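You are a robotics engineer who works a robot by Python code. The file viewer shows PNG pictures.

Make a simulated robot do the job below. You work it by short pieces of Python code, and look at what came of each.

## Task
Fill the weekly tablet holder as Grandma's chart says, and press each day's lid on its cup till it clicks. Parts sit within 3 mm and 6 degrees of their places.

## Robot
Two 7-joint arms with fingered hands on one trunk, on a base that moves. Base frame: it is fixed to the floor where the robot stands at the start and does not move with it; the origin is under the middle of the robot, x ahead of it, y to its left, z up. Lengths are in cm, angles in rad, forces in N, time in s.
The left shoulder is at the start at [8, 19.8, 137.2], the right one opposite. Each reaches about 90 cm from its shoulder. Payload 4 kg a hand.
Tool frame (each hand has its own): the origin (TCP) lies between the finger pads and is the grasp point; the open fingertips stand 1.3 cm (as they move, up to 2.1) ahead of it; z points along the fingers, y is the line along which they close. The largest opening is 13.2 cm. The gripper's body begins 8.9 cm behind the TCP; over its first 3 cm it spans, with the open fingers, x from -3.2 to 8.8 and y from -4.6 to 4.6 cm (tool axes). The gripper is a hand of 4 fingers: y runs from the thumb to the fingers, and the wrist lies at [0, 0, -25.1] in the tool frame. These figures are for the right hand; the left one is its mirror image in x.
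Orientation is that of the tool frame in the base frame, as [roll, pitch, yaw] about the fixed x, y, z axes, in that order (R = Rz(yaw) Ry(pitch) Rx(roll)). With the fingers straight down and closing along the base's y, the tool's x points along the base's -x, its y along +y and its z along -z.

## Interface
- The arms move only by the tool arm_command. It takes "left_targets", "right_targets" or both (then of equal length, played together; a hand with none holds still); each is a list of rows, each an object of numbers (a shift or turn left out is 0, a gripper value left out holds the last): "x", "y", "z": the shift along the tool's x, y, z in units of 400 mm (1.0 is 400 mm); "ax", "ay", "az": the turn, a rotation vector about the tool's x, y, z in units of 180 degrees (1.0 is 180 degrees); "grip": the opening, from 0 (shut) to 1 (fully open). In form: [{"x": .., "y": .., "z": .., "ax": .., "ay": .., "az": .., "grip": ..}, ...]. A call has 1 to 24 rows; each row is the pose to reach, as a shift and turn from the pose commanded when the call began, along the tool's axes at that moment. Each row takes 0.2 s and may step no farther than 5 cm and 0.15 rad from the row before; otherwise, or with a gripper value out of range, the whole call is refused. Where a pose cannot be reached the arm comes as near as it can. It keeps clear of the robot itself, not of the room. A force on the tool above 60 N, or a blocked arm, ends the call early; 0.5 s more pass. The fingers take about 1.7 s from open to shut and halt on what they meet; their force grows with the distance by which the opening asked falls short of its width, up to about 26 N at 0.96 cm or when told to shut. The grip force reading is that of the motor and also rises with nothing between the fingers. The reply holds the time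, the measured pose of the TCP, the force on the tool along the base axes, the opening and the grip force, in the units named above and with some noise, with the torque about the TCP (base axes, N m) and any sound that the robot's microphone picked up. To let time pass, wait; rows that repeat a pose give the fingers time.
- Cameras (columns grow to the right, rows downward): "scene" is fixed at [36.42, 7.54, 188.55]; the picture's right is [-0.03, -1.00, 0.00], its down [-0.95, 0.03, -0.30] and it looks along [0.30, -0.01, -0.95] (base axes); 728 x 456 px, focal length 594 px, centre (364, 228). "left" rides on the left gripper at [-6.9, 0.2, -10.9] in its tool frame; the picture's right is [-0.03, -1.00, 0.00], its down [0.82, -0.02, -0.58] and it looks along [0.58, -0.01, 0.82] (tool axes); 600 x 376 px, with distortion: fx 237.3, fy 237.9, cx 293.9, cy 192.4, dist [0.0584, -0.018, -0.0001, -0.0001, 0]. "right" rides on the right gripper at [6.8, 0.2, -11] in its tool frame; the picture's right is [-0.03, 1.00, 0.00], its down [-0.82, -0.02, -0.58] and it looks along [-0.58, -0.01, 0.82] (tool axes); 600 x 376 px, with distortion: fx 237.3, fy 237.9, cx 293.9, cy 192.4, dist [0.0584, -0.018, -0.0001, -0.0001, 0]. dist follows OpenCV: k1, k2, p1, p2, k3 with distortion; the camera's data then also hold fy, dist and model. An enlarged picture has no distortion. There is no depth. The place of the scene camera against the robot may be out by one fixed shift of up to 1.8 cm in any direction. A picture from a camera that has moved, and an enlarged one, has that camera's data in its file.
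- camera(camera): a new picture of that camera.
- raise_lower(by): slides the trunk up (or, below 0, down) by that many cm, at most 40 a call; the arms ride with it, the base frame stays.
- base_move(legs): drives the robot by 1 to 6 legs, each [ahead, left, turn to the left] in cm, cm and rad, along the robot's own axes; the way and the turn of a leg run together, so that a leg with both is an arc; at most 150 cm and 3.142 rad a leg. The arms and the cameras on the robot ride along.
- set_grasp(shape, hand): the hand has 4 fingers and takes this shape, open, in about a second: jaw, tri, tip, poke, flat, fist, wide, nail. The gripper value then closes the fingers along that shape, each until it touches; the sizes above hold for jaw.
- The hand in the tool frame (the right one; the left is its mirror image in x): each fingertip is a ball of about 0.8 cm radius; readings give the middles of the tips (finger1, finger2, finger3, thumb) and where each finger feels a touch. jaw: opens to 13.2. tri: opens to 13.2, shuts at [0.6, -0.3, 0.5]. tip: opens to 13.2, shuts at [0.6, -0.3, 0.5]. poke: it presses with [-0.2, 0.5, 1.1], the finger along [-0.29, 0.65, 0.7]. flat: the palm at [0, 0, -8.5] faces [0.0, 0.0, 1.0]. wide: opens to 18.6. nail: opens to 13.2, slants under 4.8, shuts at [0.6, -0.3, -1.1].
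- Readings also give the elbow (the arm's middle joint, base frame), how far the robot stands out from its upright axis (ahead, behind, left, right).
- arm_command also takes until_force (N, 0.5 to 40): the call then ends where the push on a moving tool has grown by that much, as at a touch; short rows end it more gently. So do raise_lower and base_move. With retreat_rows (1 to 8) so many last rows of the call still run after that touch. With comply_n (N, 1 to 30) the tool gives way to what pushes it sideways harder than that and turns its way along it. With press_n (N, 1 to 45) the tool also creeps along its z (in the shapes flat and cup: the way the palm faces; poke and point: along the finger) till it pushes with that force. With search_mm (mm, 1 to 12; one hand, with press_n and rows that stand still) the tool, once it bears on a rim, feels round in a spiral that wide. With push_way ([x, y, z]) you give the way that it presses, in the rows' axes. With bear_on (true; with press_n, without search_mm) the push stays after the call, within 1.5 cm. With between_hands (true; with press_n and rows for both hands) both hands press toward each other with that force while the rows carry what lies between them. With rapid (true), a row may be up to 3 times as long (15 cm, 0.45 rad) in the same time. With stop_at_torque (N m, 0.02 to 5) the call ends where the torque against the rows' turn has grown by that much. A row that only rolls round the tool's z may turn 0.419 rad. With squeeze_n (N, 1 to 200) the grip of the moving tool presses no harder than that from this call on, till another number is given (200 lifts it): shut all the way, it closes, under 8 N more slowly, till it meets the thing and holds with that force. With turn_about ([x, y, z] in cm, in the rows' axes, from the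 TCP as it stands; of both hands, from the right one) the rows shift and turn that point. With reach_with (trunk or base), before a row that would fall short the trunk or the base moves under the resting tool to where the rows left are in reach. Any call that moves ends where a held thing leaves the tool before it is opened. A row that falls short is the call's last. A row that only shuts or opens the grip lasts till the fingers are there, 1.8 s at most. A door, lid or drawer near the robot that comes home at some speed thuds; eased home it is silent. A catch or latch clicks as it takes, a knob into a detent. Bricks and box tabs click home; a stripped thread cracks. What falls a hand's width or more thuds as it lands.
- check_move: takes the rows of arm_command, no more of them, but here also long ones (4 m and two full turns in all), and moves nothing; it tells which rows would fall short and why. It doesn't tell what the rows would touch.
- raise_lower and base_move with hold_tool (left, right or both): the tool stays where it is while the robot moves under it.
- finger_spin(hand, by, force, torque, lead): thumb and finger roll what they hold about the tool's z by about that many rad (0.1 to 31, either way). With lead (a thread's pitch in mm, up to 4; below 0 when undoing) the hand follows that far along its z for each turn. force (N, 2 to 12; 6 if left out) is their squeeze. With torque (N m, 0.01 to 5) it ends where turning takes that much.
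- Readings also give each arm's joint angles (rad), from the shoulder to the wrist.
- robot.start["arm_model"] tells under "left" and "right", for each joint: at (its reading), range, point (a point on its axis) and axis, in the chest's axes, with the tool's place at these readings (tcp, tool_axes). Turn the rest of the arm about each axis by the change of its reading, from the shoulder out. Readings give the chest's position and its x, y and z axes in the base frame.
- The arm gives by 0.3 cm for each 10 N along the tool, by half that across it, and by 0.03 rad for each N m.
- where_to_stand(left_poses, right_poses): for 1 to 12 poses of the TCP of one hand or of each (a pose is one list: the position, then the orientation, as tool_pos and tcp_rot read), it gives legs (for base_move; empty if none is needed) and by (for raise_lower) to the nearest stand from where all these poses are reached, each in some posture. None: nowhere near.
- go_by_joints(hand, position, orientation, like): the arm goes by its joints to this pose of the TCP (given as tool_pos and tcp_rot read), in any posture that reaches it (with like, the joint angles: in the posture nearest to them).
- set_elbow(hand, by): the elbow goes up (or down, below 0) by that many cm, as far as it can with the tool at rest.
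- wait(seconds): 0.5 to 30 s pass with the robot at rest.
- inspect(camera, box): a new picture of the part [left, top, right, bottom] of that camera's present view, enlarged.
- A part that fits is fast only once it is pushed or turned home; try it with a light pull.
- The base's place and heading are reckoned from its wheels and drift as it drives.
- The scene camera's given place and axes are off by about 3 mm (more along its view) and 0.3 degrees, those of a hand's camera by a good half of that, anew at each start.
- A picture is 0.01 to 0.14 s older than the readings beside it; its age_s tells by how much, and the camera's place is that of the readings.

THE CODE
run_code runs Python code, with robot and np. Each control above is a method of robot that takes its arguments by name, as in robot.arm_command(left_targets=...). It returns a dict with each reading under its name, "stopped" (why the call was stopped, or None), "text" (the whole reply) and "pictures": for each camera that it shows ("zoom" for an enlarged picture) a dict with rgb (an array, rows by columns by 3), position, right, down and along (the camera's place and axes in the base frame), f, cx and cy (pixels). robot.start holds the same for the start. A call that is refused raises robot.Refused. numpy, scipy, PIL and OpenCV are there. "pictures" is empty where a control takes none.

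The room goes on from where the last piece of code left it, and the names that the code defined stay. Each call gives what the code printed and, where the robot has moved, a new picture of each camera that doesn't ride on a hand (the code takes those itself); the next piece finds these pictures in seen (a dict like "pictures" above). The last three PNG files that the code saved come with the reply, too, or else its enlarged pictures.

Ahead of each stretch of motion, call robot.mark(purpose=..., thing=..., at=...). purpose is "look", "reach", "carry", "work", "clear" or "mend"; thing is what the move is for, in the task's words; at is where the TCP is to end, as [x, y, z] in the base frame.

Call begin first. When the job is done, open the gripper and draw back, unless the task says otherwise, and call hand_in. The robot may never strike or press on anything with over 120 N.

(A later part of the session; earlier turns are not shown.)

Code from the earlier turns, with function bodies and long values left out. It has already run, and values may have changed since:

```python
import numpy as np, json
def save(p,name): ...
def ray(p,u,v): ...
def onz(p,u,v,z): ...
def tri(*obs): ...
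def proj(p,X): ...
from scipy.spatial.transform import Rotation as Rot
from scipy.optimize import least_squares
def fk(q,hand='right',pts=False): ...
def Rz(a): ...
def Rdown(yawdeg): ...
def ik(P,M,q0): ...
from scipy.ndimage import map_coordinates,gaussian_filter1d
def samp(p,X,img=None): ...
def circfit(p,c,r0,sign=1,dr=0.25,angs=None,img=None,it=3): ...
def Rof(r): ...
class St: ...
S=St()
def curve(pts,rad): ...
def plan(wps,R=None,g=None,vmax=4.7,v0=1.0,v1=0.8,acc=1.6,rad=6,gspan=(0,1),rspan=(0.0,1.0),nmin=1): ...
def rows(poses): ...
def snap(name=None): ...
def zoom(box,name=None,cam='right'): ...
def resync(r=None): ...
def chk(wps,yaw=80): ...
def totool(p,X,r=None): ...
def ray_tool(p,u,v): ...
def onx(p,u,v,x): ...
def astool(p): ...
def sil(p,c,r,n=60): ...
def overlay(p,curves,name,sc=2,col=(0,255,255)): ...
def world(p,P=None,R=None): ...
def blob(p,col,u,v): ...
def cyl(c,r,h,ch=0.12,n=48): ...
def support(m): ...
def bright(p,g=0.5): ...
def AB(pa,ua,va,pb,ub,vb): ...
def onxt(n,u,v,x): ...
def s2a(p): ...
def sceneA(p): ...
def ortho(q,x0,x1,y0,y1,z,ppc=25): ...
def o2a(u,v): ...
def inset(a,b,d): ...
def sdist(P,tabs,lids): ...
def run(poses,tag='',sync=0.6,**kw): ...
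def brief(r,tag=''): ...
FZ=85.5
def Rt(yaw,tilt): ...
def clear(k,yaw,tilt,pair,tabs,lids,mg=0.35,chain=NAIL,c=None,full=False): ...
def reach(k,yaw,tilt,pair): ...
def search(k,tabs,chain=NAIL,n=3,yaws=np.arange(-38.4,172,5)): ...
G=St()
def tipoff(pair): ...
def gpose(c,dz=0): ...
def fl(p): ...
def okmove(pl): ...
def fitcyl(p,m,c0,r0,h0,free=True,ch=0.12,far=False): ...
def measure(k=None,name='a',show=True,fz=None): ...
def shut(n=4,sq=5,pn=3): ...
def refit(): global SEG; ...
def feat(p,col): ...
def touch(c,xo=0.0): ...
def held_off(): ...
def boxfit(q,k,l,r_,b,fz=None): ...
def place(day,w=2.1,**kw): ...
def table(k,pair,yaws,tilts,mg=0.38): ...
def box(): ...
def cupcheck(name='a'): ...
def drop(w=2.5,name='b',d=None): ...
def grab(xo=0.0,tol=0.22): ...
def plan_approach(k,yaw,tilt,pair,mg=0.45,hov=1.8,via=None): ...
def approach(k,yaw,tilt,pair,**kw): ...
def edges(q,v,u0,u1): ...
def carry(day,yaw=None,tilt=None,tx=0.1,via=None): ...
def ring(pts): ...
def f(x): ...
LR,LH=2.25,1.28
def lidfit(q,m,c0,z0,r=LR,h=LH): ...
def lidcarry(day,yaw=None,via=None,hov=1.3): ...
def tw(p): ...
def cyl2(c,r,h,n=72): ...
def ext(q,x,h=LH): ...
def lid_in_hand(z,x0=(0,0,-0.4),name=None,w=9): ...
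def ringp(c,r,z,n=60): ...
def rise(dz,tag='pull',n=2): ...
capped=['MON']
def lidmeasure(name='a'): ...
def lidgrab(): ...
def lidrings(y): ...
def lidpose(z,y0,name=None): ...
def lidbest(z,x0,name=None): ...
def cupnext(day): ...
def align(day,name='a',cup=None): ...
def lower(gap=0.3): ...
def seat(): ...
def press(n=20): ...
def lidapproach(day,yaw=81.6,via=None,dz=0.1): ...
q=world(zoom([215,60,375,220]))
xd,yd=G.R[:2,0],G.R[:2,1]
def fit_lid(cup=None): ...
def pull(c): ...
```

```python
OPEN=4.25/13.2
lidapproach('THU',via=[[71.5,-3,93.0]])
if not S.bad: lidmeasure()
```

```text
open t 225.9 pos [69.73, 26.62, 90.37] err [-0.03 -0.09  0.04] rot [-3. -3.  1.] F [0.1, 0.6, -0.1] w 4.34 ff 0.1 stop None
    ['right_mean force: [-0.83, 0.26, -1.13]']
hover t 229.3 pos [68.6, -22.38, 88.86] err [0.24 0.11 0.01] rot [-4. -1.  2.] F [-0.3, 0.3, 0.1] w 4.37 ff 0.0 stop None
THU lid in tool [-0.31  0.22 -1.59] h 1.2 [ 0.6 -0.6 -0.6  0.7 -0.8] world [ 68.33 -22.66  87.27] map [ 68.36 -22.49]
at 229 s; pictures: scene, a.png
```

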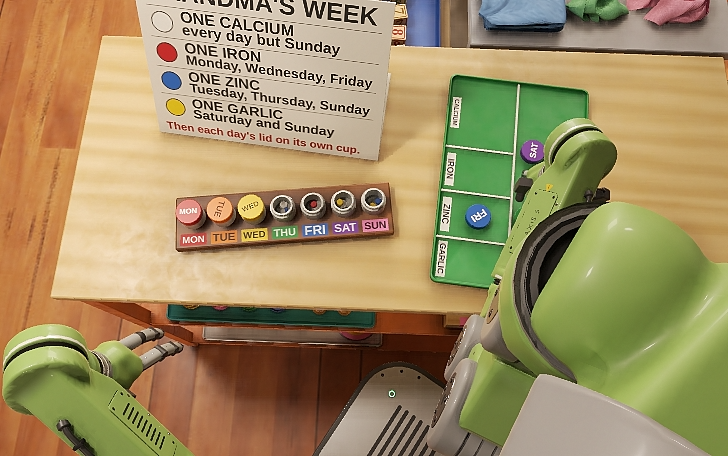

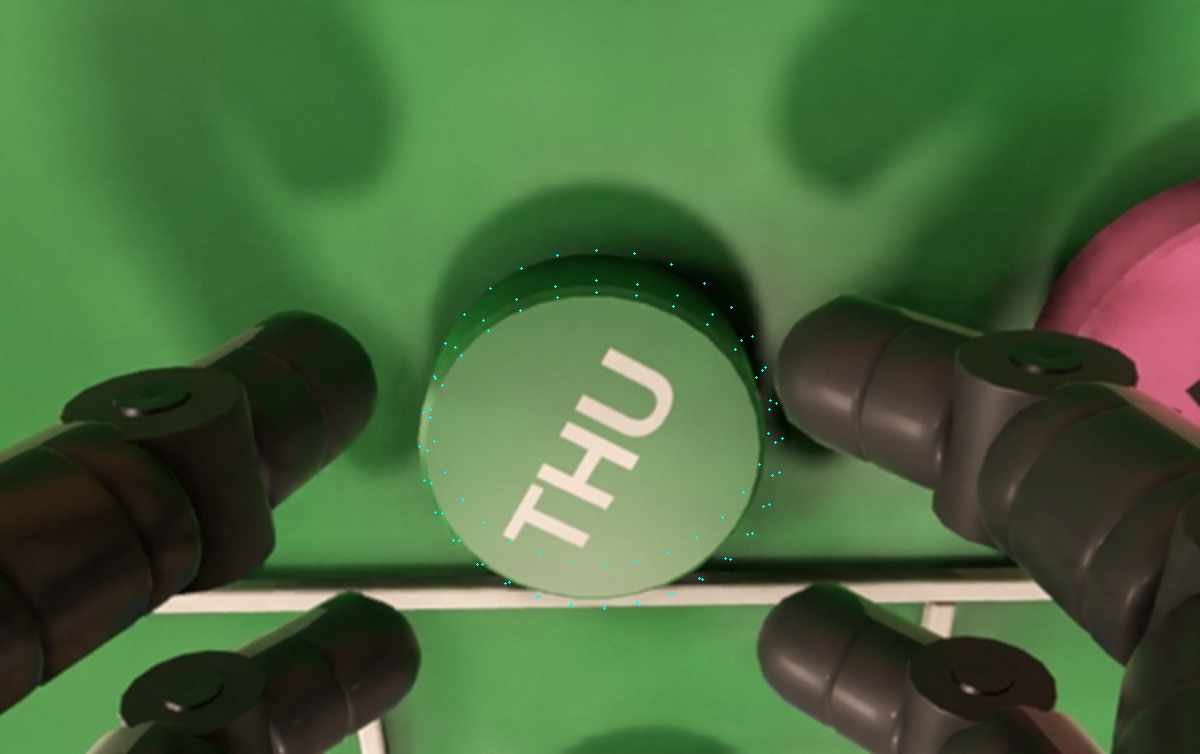

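```python
z=zoom([215,60,375,220]);q=tw(z)
def manual(q,l,r_,n,f_):
    obs=np.array([l,r_,n,f_])/2
    def f(y): e=ext(q,y,LH);return np.array([e[0,0],e[1,0],e[2,1],e[3,1]])-obs
    o=least_squares(f,[0,0,-2]);G.x=o.x;G.c=S.p+S.R@Rdown(0).T@o.x;print(o.x,o.fun,G.c)
manual(q,418,763,254,599);xd,yd=G.R[:2,0],G.R[:2,1]
print('divider face',(onz(world(z),800/2,583/2,FZ+0.25)-G.c)[:2]@xd)
G.x[2]=max(G.x[2],-2.1);G.c[:2]+=0.05*xd
lidgrab()
if G.ok:
    lidcarry('THU',hov=1.0,via=[np.r_[S.p[:2],91.0],np.array([72,-3.5,94.2])])
    if not S.bad: align('THU')
```

```text
[-0.05  0.08 -2.21] [-0.23  0.23  0.23 -0.25] [ 68.51 -22.43  86.65]
divider face -2.5776436103127383
down t 231.3 pos [68.29, -22.56, 86.87] err [-0.21 -0.08  0.08] rot [-4.  0. -7.] F [0.5, 0.5, 1.7] w 4.37 ff 0.1 stop stopped in row 5 (right hand): the force on the tool changed by as much as was asked; the commanded pose now lies on the row's line, as far along as the tool got
    ['right_touch: [[1.77, 2.87, 1.51], -, -, -]', "stopped in row 5 (right hand): the force on the tool changed by as much as was asked; the commanded pose now lies on the row's line, as far along as the tool got"]
shut t 233.2 pos [68.31, -22.53, 86.84] err [ 0.02  0.03 -0.03] rot [-2. -0. -7.] F [-0.7, 0.0, -0.4] w 2.78 ff 13.8 stop None
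    ['right_mean force: [-0.23, -0.03, 0.99]', 'right_touch: [[1.5, 1.68, 0.43], [-1.48, 1.6, 0.27], [-1.49, -1.67, 0.27], [1.58, -1.47, 0.4]]']
    [[1.84, 2.01, 0.47], [-1.82, 2.05, 0.39], [-1.78, -1.88, 0.32], [2.07, -1.9, 0.37]]
    lid in hand (array([-0.03, -0.01,  0.04]), np.float64(1.2909931709721412))
carry t 236.9 pos [70.15, 21.39, 92.92] err [-0.09  0.    0.49] rot [4. 1. 4.] F [-0.8, -0.7, -0.1] w 2.76 ff 13.7 stop None
    ['right_touch: [[1.56, 1.55, 0.36], [-1.52, 1.62, 0.32], [-1.55, -1.57, 0.25], [1.58, -1.6, 0.36]]']
    16 rows [[1.71, 2.04, 0.37], [-1.82, 2.05, 0.39], [-1.78, -1.88, 0.32], [1.87, -1.9, 0.39]]
   pose [-0.01 -0.04  0.02] tilt deg [ 0.42 -3.03] res 0.33
   next cup [70.72 15.98 89.9 ] 1.613 0.009
   cup-lid [ 0.16 -0.07] gap 1.76 lid tilt in the world 3.2
at 237 s; pictures: scene, b.png, a.png
```

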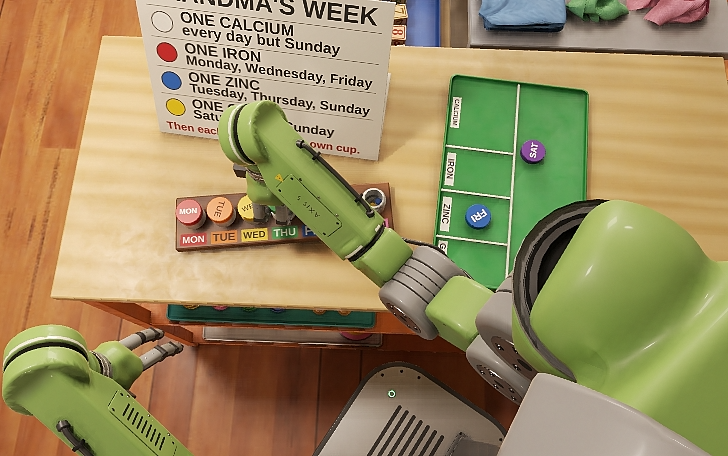

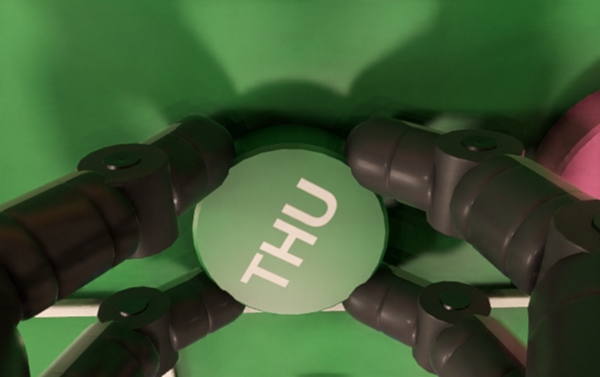

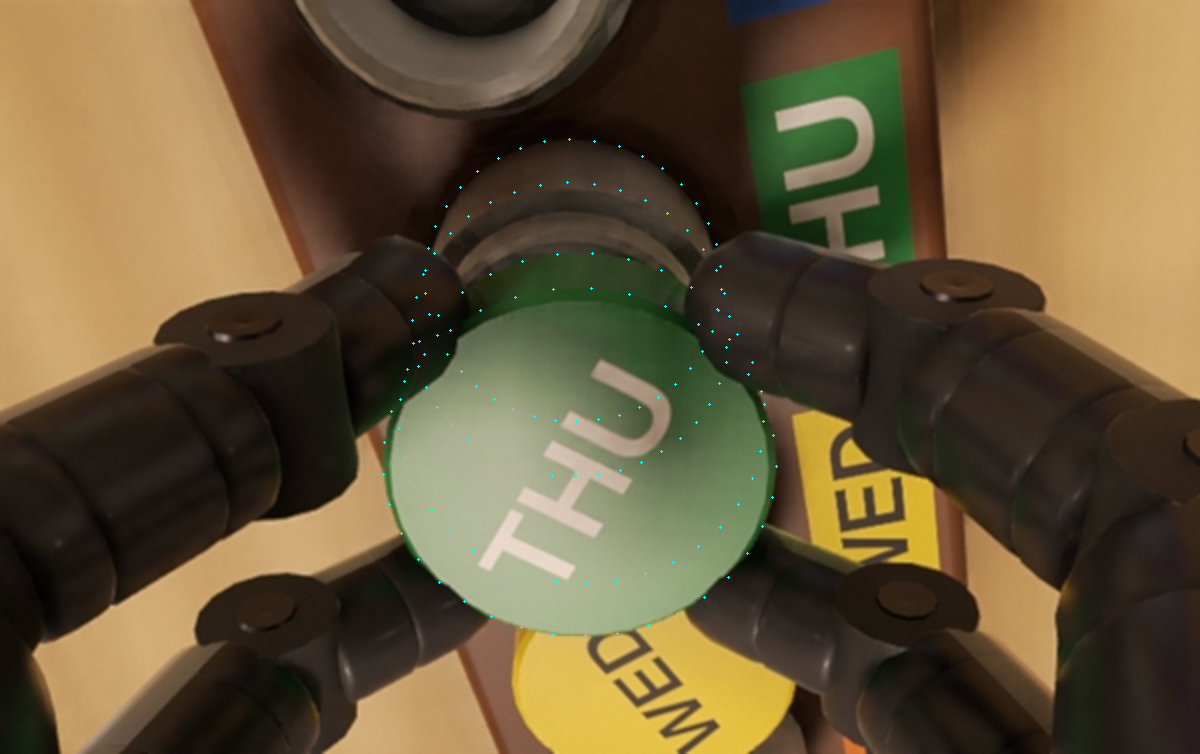

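```python
G.snap=False;G.holds=False;fit_lid()
if G.snap: pull(0.051);zoom([215,75,375,235],'b')
```

```text
lower t 238.0 pos [70.22, 21.38, 91.1] err [-0.09 -0.01 -0.34] rot [ 2. -5.  4.] F [-0.5, 0.2, 0.0] w 2.77 ff 14.0 stop None
    ['right_touch: [[1.53, 1.58, 0.49], [-1.54, 1.61, 0.31], [-1.55, -1.59, 0.3], [1.62, -1.54, 0.39]]']
   pose [-0.01 -0.03  0.04] tilt deg [ 0.38 -3.09] res 0.5
   next cup [70.69 15.93 89.9 ] 1.598 0.01
   cup-lid [ 0.05 -0.04] gap -0.04 lid tilt in the world 0.2
seat t 239.3 pos [70.23, 21.43, 90.42] err [-0.03  0.08 -0.68] rot [ 3. -4. -5.] F [-0.9, -1.4, 6.0] w 2.77 ff 13.9 stop None
    ['right_mean force: [-1.08, -0.55, 2.23]', 'right_touch: [[1.44, 1.54, 0.39], [-1.46, 1.54, 0.31], [-1.5, -1.63, 0.33], [1.53, -1.64, 0.31]]']
   over the neck by 0.72
press t 240.5 pos [70.28, 21.42, 90.2] err [ 0.05 -0.01 -0.22] rot [ 7. -6. -6.] F [-4.8, -5.7, 19.1] w 2.76 ff 13.6 stop None
    ['right_mean force: [-3.25, -4.31, 15.09]', 'right_touch: [[1.48, 1.55, 0.3], [-1.46, 1.6, 0.31], [-1.48, -1.53, 0.48], [1.61, -1.53, 0.28]]', 'heard: snap']
   snap True
pull t 241.6 pos [70.25, 21.44, 90.35] err [-0.03  0.02 -0.93] rot [-0. -0. -4.] F [0.3, -2.3, -0.5] w 2.78 ff 13.6 stop None
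    ['right_mean force: [-0.66, -2.98, 0.98]', 'right_touch: [[1.41, 1.65, 0.25], [-1.46, 1.56, 0.31], [-1.51, -1.59, 0.45], [1.62, -1.51, 0.32]]']
pull t 242.3 pos [70.24, 21.44, 90.37] err [-0.04  0.02 -1.05] rot [-0.  1. -1.] F [0.1, -1.5, -3.5] w 2.77 ff 14.3 stop None
    ['right_mean force: [0.11, -2.51, -2.26]', 'right_touch: [[1.44, 1.64, 0.31], [-1.51, 1.41, 0.28], [-1.42, -1.63, 0.38], [1.66, -1.54, 0.24]]']
   rose 0.17 pull -2.9 compliance 0.0553 holds True
at 242 s; pictures: scene, a.png, b.png
```

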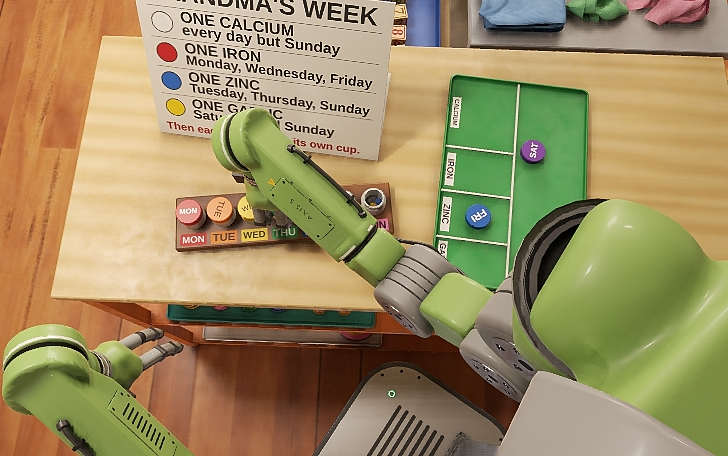

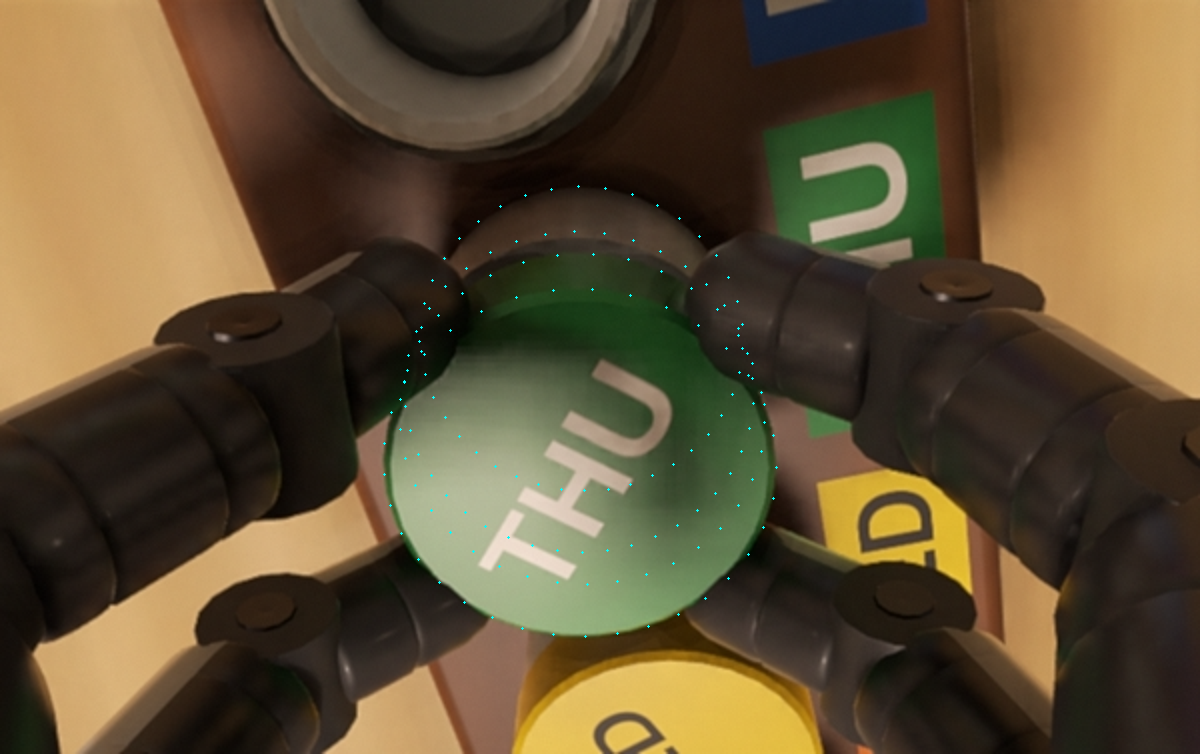

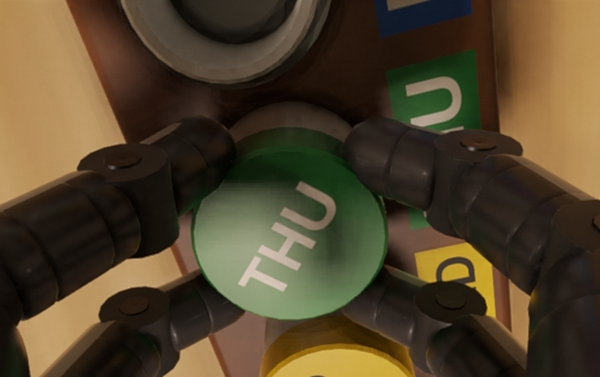

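```python
def fit_lid(cup=None):
    lower(0.45);align(G.day,cup=cup() if cup else None)
    if np.linalg.norm(G.d)<0.22 and G.tiltw<3:
        seat()
        if G.sunk>0.5: press()
    zoom([215,75,375,235],'b')
def seat():
    robot.mark(purpose='work',thing='press the %s lid on its cup'%G.day,at=fl(S.p-[0,0,1.1]))
    p=S.p+np.r_[G.d*0.8,0];z0=S.p[2];pw=[float(v) for v in S.R.T@[0,0,-1]]
    r=run([(p,G.R,None)]*(4 if G.gap<0.25 else 5),'seat',press_n=6,push_way=pw);G.sunk=z0-S.p[2]-G.gap;print('   over the neck by',round(G.sunk,2))
    G.snap='snap' in str(r.get('heard'))
lidapproach('FRI',via=[[71.5,-3,93.0]])
if not S.bad: lidmeasure()
```

```text
open t 243.8 pos [70.34, 21.48, 90.38] err [ 0.1   0.04 -0.09] rot [-3.  0. -5.] F [-0.2, -0.5, -1.2] w 4.19 ff 0.1 stop None
    ['right_mean force: [0.03, -0.61, -0.93]']
hover t 247.2 pos [68.83, -13.85, 88.66] err [-0.17 -0.05 -0.19] rot [-4.  2. -5.] F [-0.4, 0.3, -1.2] w 4.18 ff 0.1 stop None
FRI lid in tool [ 0.01 -0.2  -1.95] h 1.26 [ 0.2 -0.2 -0.2  0.2 -0.2] world [ 69.03 -13.87  86.71] map [ 69.  -13.8]
at 247 s; pictures: scene, a.png
```

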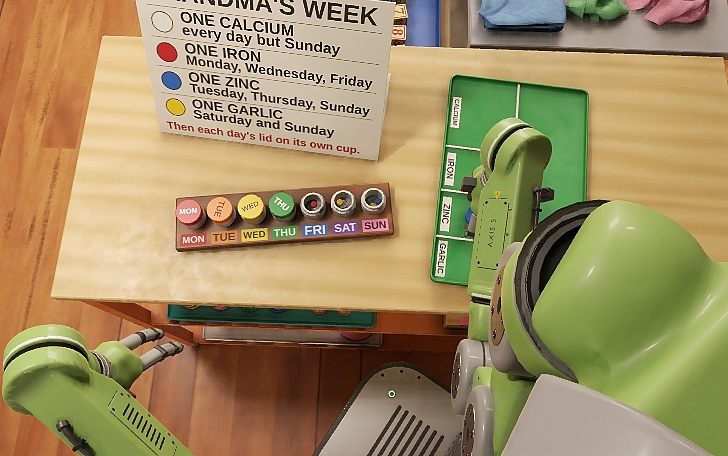

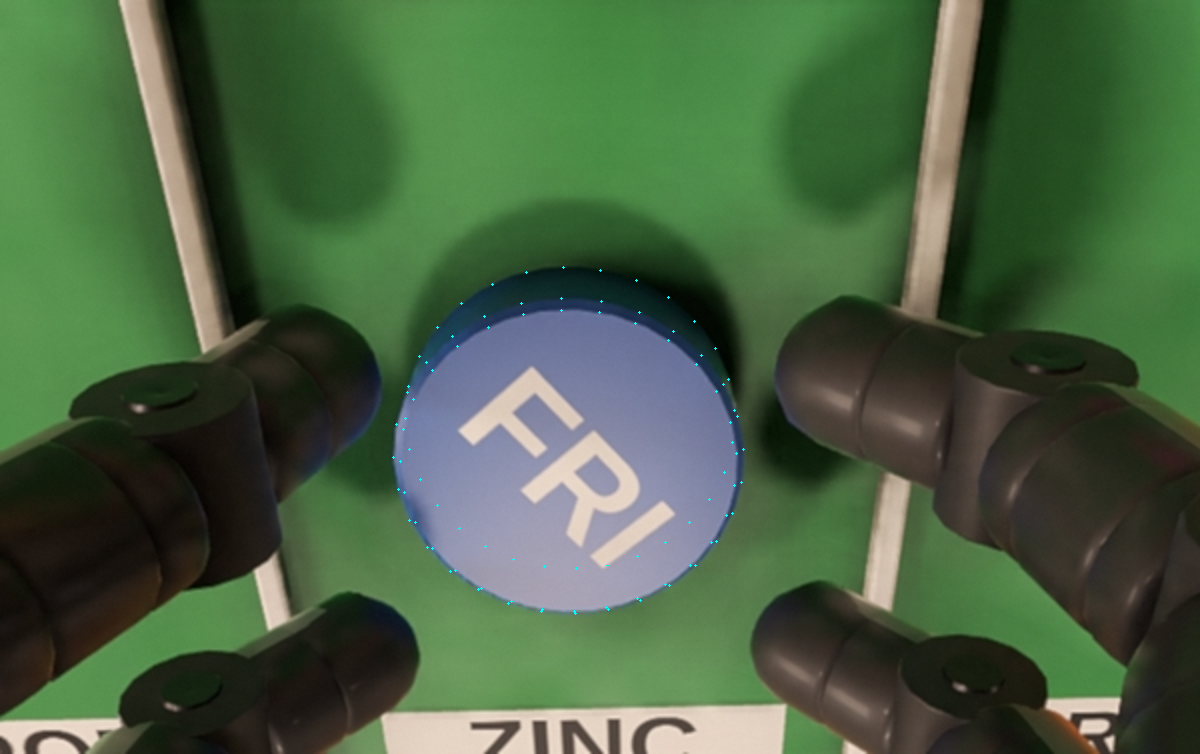

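```python
lidgrab()
if G.ok:
    lidcarry('FRI',hov=0.9,via=[np.r_[S.p[:2]+[0.3,0],91.5],np.array([71.3,-3.5,94.0])])
    if not S.bad: align('FRI')
```

```text
down t 248.8 pos [68.95, -13.86, 86.97] err [-0.08  0.01  0.23] rot [5. 2. 6.] F [-0.1, -0.7, -0.2] w 4.18 ff 0.1 stop None
    ['right_touch: [[2.08, 2.9, 1.45], -, -, -]']
shut t 249.4 pos [68.93, -13.82, 86.97] err [-0.02  0.04  0.  ] rot [6. 4. 6.] F [-0.8, 0.3, 1.4] w 2.81 ff 0.2 stop None
    ['right_touch: [[1.75, 2.12, 1.11], [-1.39, 1.84, 0.51], -, [1.7, -2.02, 0.97]]']
    [[1.81, 2.36, 0.46], [-1.83, 2.27, 0.5], [-1.75, -2.4, 0.51], [1.93, -2.27, 0.6]]
    lid in hand (array([-0.05,  0.05, -0.15]), np.float64(1.2388812701875909))
carry t 252.4 pos [71.02, 16.09, 92.36] err [0.4  0.1  0.03] rot [-1.  2. -7.] F [0.3, 0.3, 0.2] w 2.46 ff 14.0 stop None
    ['right_touch: [[1.58, 1.7, 0.59], [-1.5, 1.68, 0.51], [-1.48, -1.47, 0.6], [1.56, -1.47, 0.35]]']
    13 rows [[1.86, 1.96, 0.5], [-1.81, 2.02, 0.46], [-1.8, -1.79, 0.41], [2.04, -1.77, 0.44]]
   pose [-0.03  0.05 -0.16] tilt deg [ 1.2  -2.49] res 0.19
   next cup [71.12 10.6  89.9 ] 1.607 0.007
   cup-lid [-0.21 -0.14] gap 1.02 lid tilt in the world 2.8
at 252 s; pictures: scene, b.png, a.png
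```

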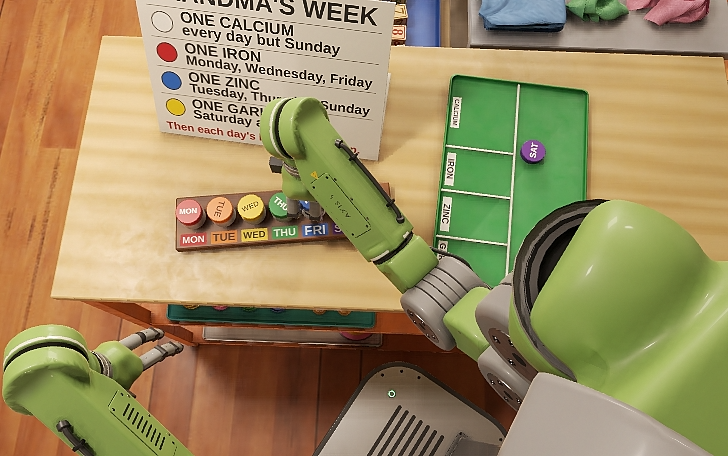

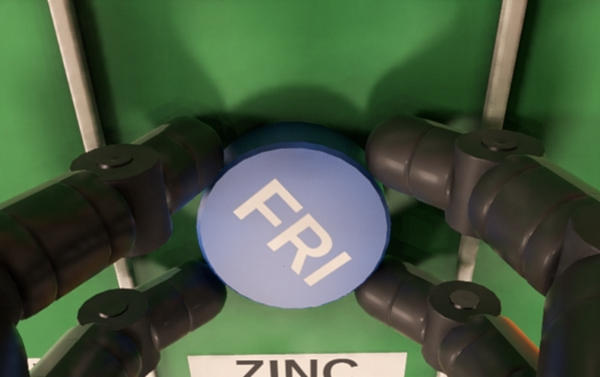

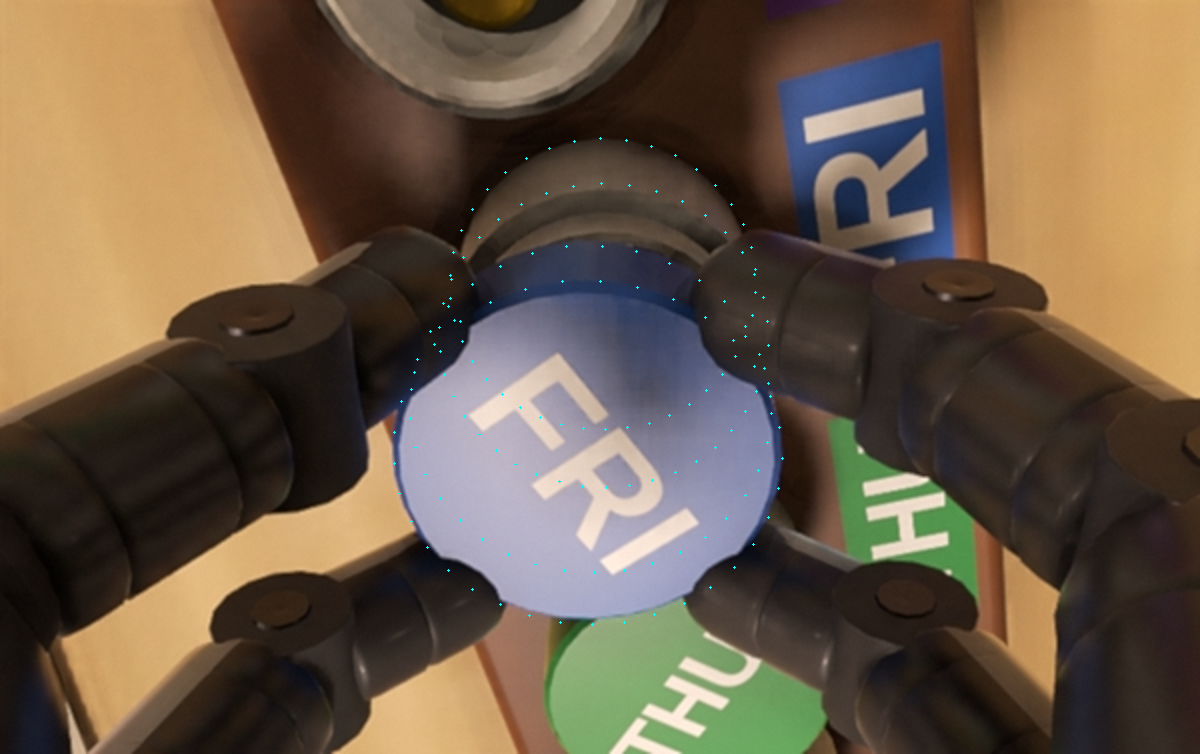

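```python
G.snap=False;G.holds=False;fit_lid()
if G.snap: pull(0.053);zoom([215,75,375,235],'b')
```

```text
lower t 253.5 pos [70.7, 16.0, 91.62] err [-0.08 -0.02 -0.17] rot [-3. -3. -4.] F [0.9, -0.5, 0.1] w 2.46 ff 13.9 stop None
    ['right_touch: [[1.54, 1.72, 0.61], [-1.55, 1.52, 0.49], [-1.49, -1.43, 0.57], [1.58, -1.5, 0.43]]']
   pose [-0.08  0.05 -0.28] tilt deg [ 2.67 -6.02] res 0.53
   next cup [71.01 10.55 89.9 ] 1.594 0.006
   cup-lid [ 0.01 -0.05] gap 0.16 lid tilt in the world 3.7
at 253 s; pictures: scene, a.png, b.png
```

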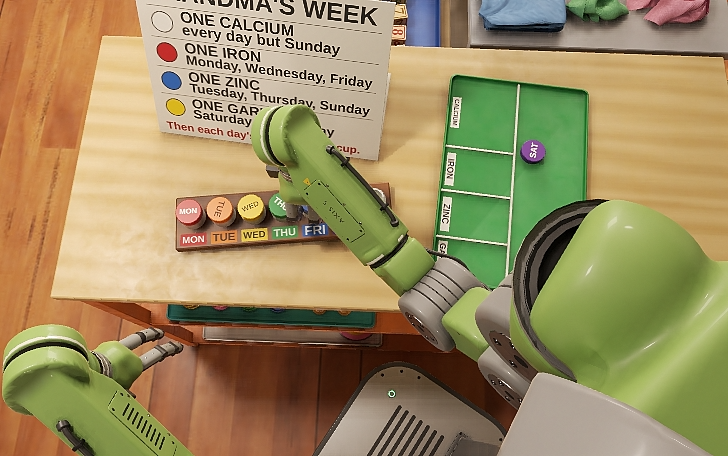

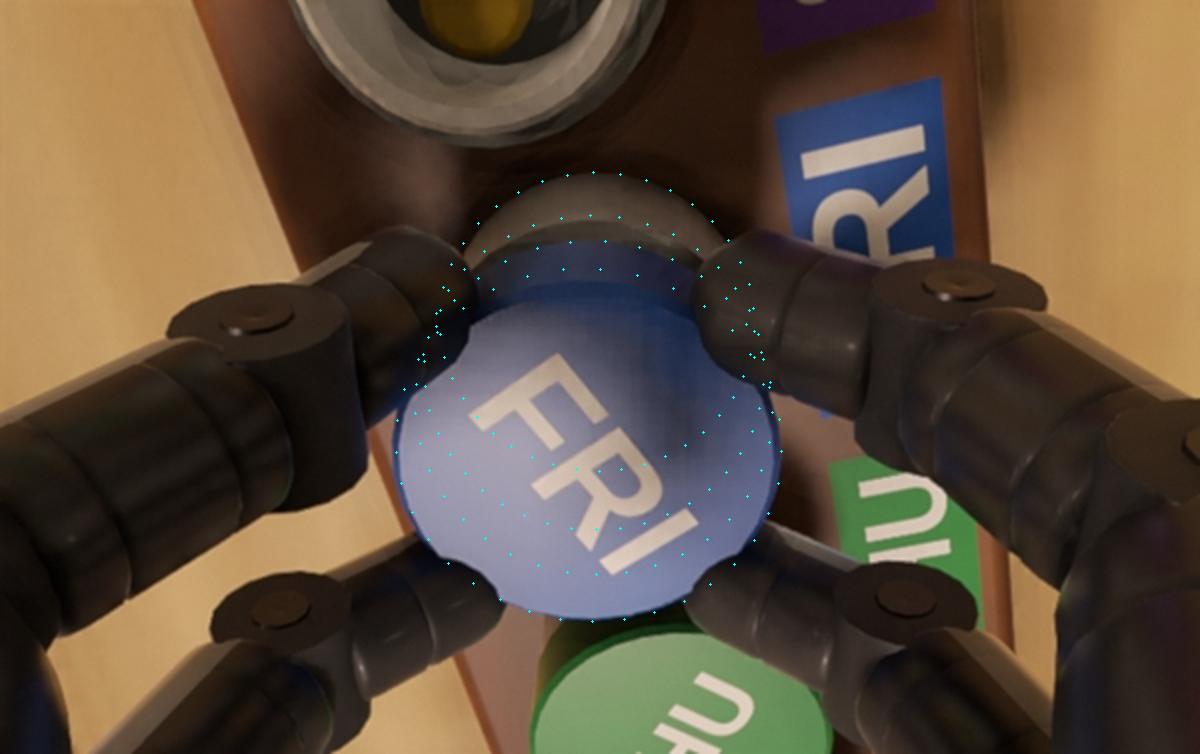

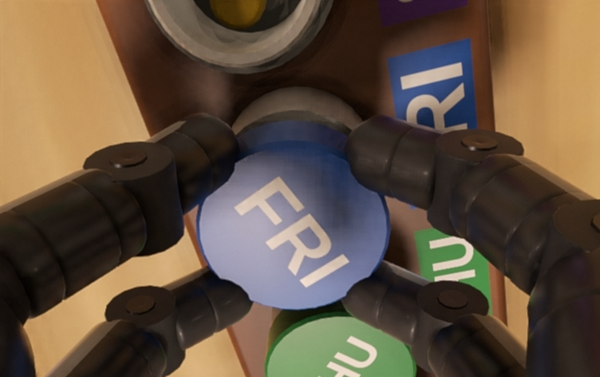

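```python
def reuse(y):
    G.y=y;M=S.R@Rdown(0).T;Rl=Rot.from_rotvec([y[3],y[4],0]).as_matrix();G.Rl=Rl
    G.b=y[:3]+Rl@[0,0,-LH];bw=S.p+M@G.b;G.d=(G.cup-bw)[:2];G.gap=bw[2]-89.9;G.tiltw=np.degrees(np.arccos((M@Rl)[2,2]));print('   cup-lid',G.d,'gap',round(G.gap,2),'tilt',round(G.tiltw,1))
reuse(np.r_[-0.03,0.05,-0.16,np.radians([1.2,-2.49])])
seat()
if G.sunk>0.5: press()
if G.snap: pull(0.053)
zoom([215,75,375,235],'b')
```

```text
cup-lid [-0.02 -0.02] gap 0.28 tilt 0.1
seat t 255.0 pos [70.69, 16.01, 91.04] err [ 0.01  0.03 -0.58] rot [-1. -6. -2.] F [-0.5, -0.3, 0.0] w 2.43 ff 14.3 stop None
    ['right_mean force: [0.08, 0.01, 1.38]', 'right_touch: [[1.53, 1.78, 0.34], [-1.44, 1.69, 0.38], [-1.48, -1.54, 0.57], [1.63, -1.51, 0.4]]']
   over the neck by 0.3
at 255 s; pictures: scene, b.png
```

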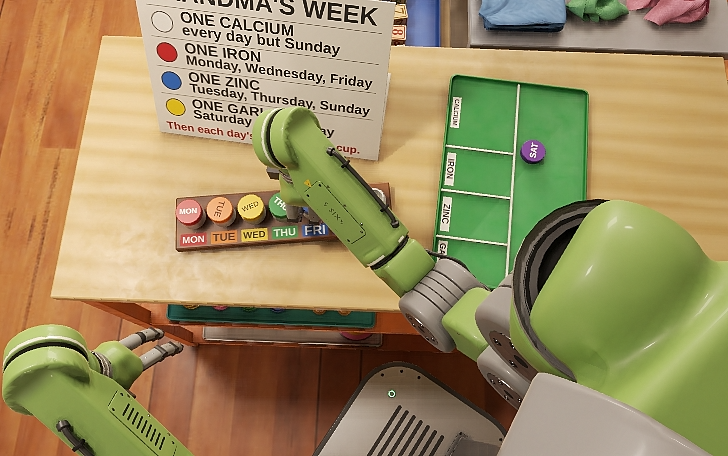

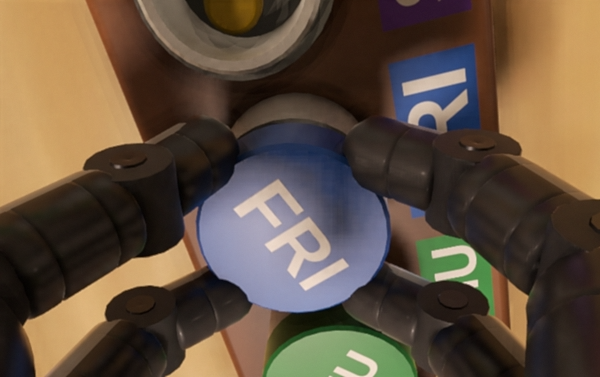

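```python
def press(n=20,nr=5):
    pw=[float(v) for v in S.R.T@[0,0,-1]]
    r=run([(S.p.copy(),G.R,None)]*nr,'press',press_n=n,push_way=pw);G.snap=G.snap or 'snap' in str(r.get('heard'));print('   snap',G.snap)
press(nr=6)
if G.snap: pull(0.053)
zoom([215,75,375,235],'b')
```

```text
press t 256.3 pos [70.66, 15.95, 90.25] err [-0.03 -0.06 -0.79] rot [  5. -10.  -5.] F [-2.8, -3.3, 18.5] w 2.56 ff 14.3 stop None
    ['right_mean force: [-1.44, -1.66, 11.64]', 'right_touch: [[1.52, 1.71, 0.57], [-1.44, 1.59, 0.41], [-1.51, -1.54, 0.69], [1.57, -1.44, 0.33]]', 'heard: snap']
   snap True
pull t 257.4 pos [70.73, 15.92, 90.51] err [ 0.07 -0.03 -0.83] rot [-3. -5. -4.] F [0.6, 1.2, -1.4] w 2.55 ff 14.4 stop None
    ['right_mean force: [-0.46, 0.59, -1.05]', 'right_touch: [[1.59, 1.71, 0.45], [-1.52, 1.57, 0.35], [-1.48, -1.51, 0.64], [1.68, -1.5, 0.4]]']
   rose 0.26 pull -1.2 compliance 0.0551 holds True
at 257 s; pictures: scene, b.png
```

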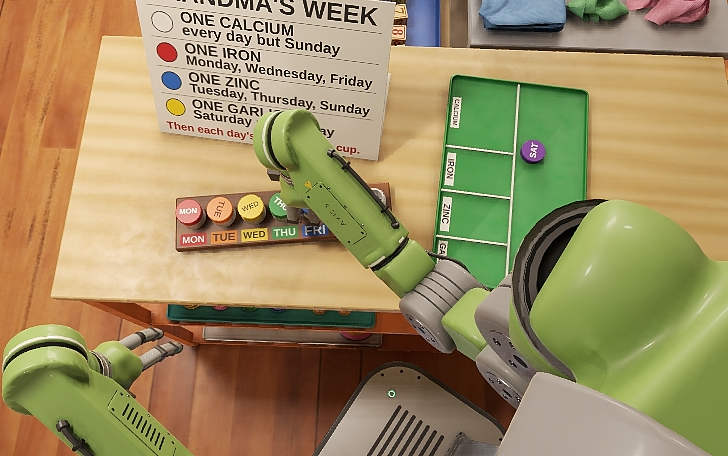

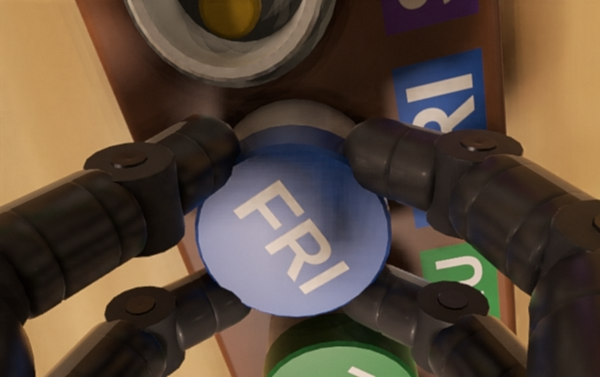

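```python
lidapproach('SAT',via=[[72.5,-3,93.0]])
if not S.bad: lidmeasure()
```

```text
open t 258.9 pos [70.74, 15.92, 90.47] err [ 0.01  0.   -0.14] rot [-2. -4. -6.] F [0.2, -0.3, -0.7] w 4.46 ff 0.0 stop None
    ['right_mean force: [-0.04, 0.55, -0.43]']
hover t 262.1 pos [81.91, -24.97, 88.87] err [0.21 0.05 0.02] rot [4. 6. 4.] F [-0.1, -0.3, -0.4] w 4.39 ff 0.0 stop None
SAT lid in tool [-0.09  0.11 -2.08] h 1.25 [ 0.2 -0.2 -0.2  0.3 -0.3] world [ 81.78 -25.04  86.79] map [ 81.7  -25.02]
at 262 s; pictures: scene, a.png
```

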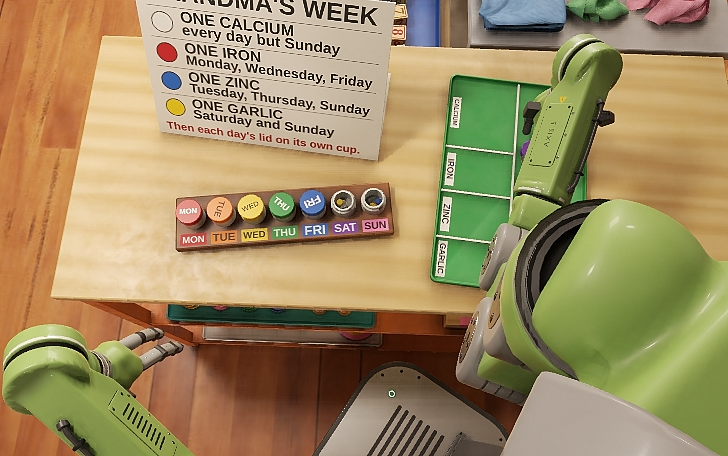

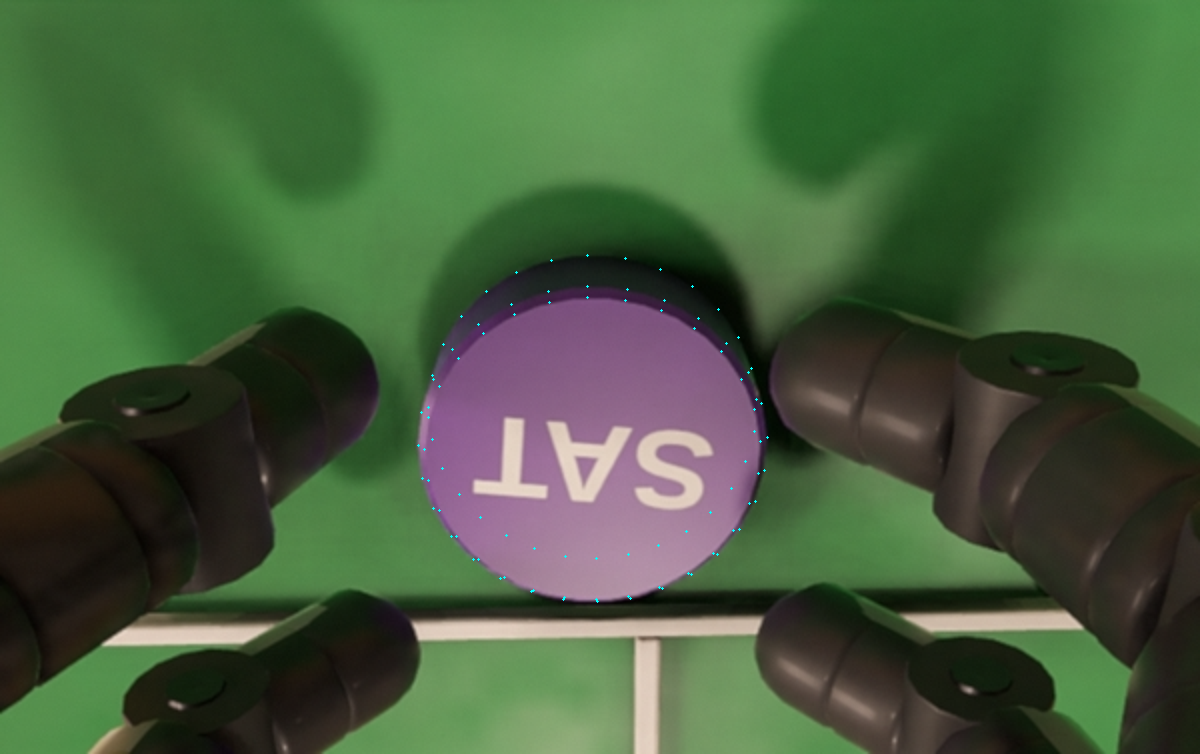

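```python
lidgrab()
if G.ok:
    lidcarry('SAT',hov=0.9,via=[np.r_[S.p[:2],91.5],np.array([73,-4,94.0])])
    if not S.bad: align('SAT')
```

```text
down t 264.0 pos [81.91, -25.08, 86.95] err [ 0.13 -0.04  0.13] rot [-4. -6.  3.] F [0.4, 0.5, 1.6] w 4.39 ff 0.1 stop stopped in row 5 (right hand): the force on the tool changed by as much as was asked; the commanded pose now lies on the row's line, as far along as the tool got
    ['right_touch: [-, -, [-1.94, -2.89, 1.5], -]', "stopped in row 5 (right hand): the force on the tool changed by as much as was asked; the commanded pose now lies on the row's line, as far along as the tool got"]
shut t 265.5 pos [81.89, -25.07, 86.94] err [-0.02  0.01 -0.01] rot [-7. -5.  3.] F [0.0, 0.3, 0.2] w 2.6 ff 14.0 stop None
    ['right_mean force: [-0.17, -0.08, 0.68]', 'right_touch: [[1.5, 1.67, 0.46], [-1.46, 1.56, 0.43], [-1.53, -1.51, 0.5], [1.57, -1.47, 0.46]]']
    [[1.84, 1.98, 0.49], [-1.76, 2.01, 0.37], [-1.76, -1.84, 0.35], [1.87, -1.85, 0.54]]
    lid in hand (array([-0.08,  0.02, -0.02]), np.float64(1.2799132061737277))
carry t 268.8 pos [70.85, 10.55, 92.65] err [-0.16 -0.05  0.32] rot [ 1. -3.  4.] F [0.6, -0.6, -0.4] w 2.6 ff 14.2 stop None
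    ['right_touch: [[1.55, 1.74, 0.42], [-1.47, 1.65, 0.38], [-1.49, -1.52, 0.56], [1.67, -1.47, 0.43]]']
    14 rows [[1.81, 1.97, 0.4], [-1.76, 2.01, 0.37], [-1.76, -1.84, 0.35], [1.87, -1.85, 0.54]]
   pose [ 0.   -0.06 -0.15] tilt deg [-0.1  -0.04] res 0.7
   next cup [71.4   5.21 89.9 ] 1.606 0.004
   cup-lid [0.1  0.06] gap 1.32 lid tilt in the world 0.2
at 269 s; pictures: scene, b.png, a.png
```

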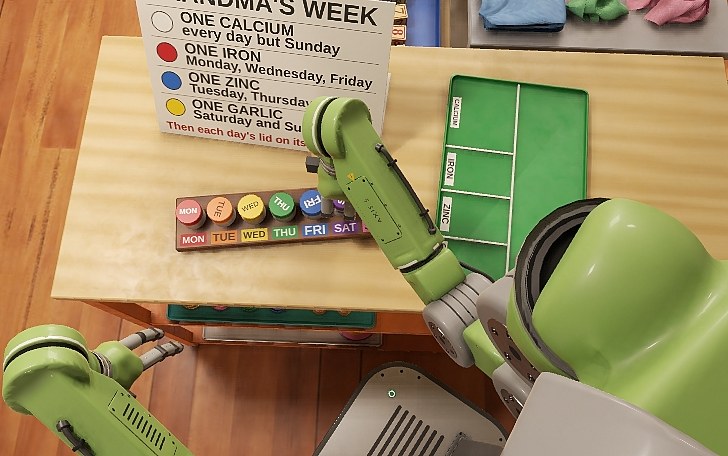

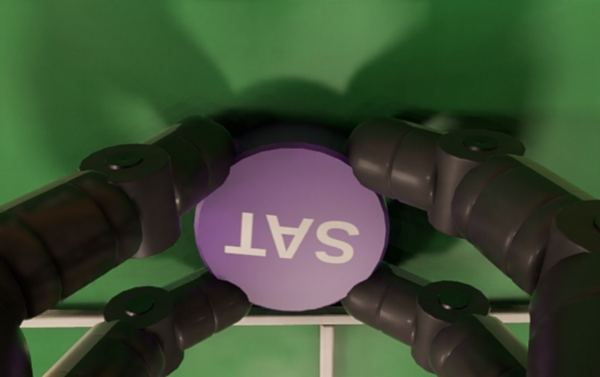

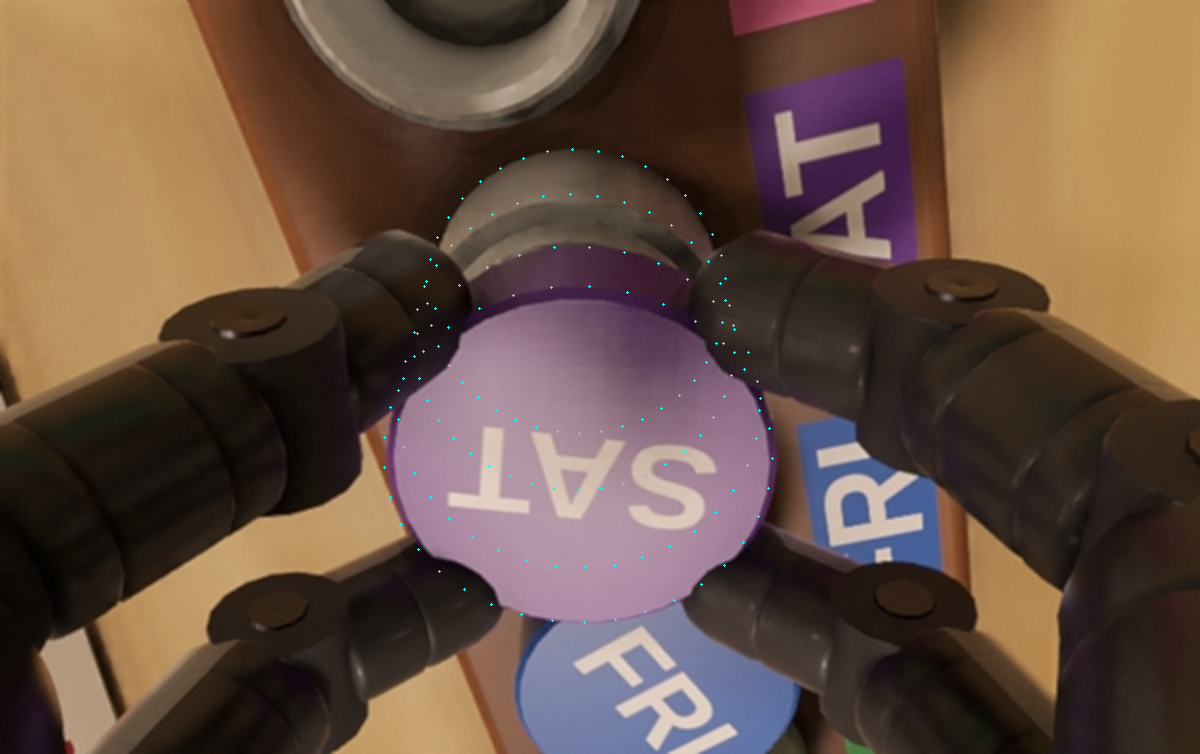

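```python
def cupself(c0):
    z=zoom([235,75,355,150]);q=world(z);out=[]
    im=np.log(np.asarray(q['rgb'],float)+12)
    for r_,zz,half in((2.3,87.25,52),(2.21,89.1,42)):
        an=np.radians(np.linspace(G.yaw+180-half,G.yaw+180+half,41));d=np.stack([np.cos(an),np.sin(an),0*an],1);c=np.r_[c0[:2],zz]
        for dr in(0.25,0.12,0.08):
            rs=np.linspace(r_-dr,r_+dr,61);X=c+rs[None,:,None]*d[:,None,:];v=np.nan_to_num(samp(q,X,im))
            g=np.linalg.norm(gaussian_filter1d(v,2.5,axis=1,order=1),axis=-1);pts=X[np.arange(len(an)),g.argmax(1)][:,:2]
            o=least_squares(lambda x:np.linalg.norm(pts-x,axis=1)-r_,c[:2],loss='soft_l1',f_scale=0.02);c[:2]=o.x
        out.append((c[:2].copy(),round(float(np.median(np.abs(o.fun))),3)))
    print('   own cup: foot',out[0],'shoulder',out[1]);return out
Y=np.r_[0.0,-0.02,-0.15,0,0];cupself(G.cup);print(G.cup);reuse(Y)
lower(0.45);G.cup=cupnext('SAT');cupself(G.cup);print(G.cup);reuse(Y)
G.snap=False
if np.linalg.norm(G.d)<0.22:
    seat()
    if G.sunk>0.5: press()
    if G.snap: pull(0.054)
zoom([215,75,375,235],'b')
```

```text
own cup: foot (array([71.02, 10.62]), 0.012) shoulder (array([71.1 , 10.65]), 0.022)
[71.01 10.61 89.9 ]
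   cup-lid [0.14 0.06] gap 1.32 tilt 0.1
lower t 269.7 pos [71.04, 10.68, 91.59] err [ 0.05  0.07 -0.19] rot [ 0.  2. -4.] F [-0.6, 0.7, -0.6] w 2.58 ff 14.2 stop None
    ['right_touch: [[1.46, 1.71, 0.39], [-1.55, 1.66, 0.39], [-1.52, -1.51, 0.63], [1.64, -1.47, 0.4]]']
   next cup [71.39  5.22 89.9 ] 1.61 0.003
   own cup: foot (array([71.01, 10.62]), 0.015) shoulder (array([71.02, 10.88]), 0.034)
[71.01 10.61 89.9 ]
   cup-lid [-0.05 -0.06] gap 0.26 tilt 0.0
seat t 271.2 pos [71.07, 10.65, 90.59] err [ 0.07  0.02 -1.  ] rot [ 4. -1. -4.] F [-0.9, -0.5, 4.8] w 2.56 ff 14.2 stop None
    ['right_mean force: [0.3, 0.23, 1.34]', 'right_touch: [[1.51, 1.56, 0.43], [-1.51, 1.63, 0.36], [-1.59, -1.44, 0.6], [1.6, -1.5, 0.35]]']
   over the neck by 0.74
press t 272.5 pos [71.11, 10.57, 90.31] err [ 0.04 -0.08 -0.28] rot [  7. -15.  -6.] F [-2.2, -3.8, 21.7] w 2.63 ff 14.4 stop None
    ['right_mean force: [-1.01, -2.25, 15.25]', 'right_touch: [[1.52, 1.74, 0.35], [-1.49, 1.71, 0.25], [-1.41, -1.54, 1.04], [1.68, -1.58, 0.28]]', 'heard: snap']
   snap True
pull t 273.6 pos [71.13, 10.58, 90.87] err [ 0.02  0.01 -0.72] rot [-1. -0. -7.] F [1.0, -0.4, -0.7] w 2.54 ff 13.6 stop None
    ['right_mean force: [-0.07, -0.07, 0.45]', 'right_touch: [[1.51, 1.67, 0.3], [-1.49, 1.58, 0.45], [-1.57, -1.5, 0.48], [1.62, -1.55, 0.34]]', 'heard: pop']
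pull t 274.3 pos [70.98, 10.57, 90.9] err [-0.13  0.   -0.81] rot [-1. -0. -7.] F [-0.7, 0.1, -0.2] w 2.56 ff 13.9 stop None
    ['right_mean force: [-0.19, 0.04, 0.29]', 'right_touch: [[1.5, 1.72, 0.33], [-1.4, 1.64, 0.43], [-1.56, -1.5, 0.44], [1.63, -1.54, 0.4]]']
   rose 0.59 pull 0.0 compliance 0.0647 holds False
at 274 s; pictures: scene, b.png
```

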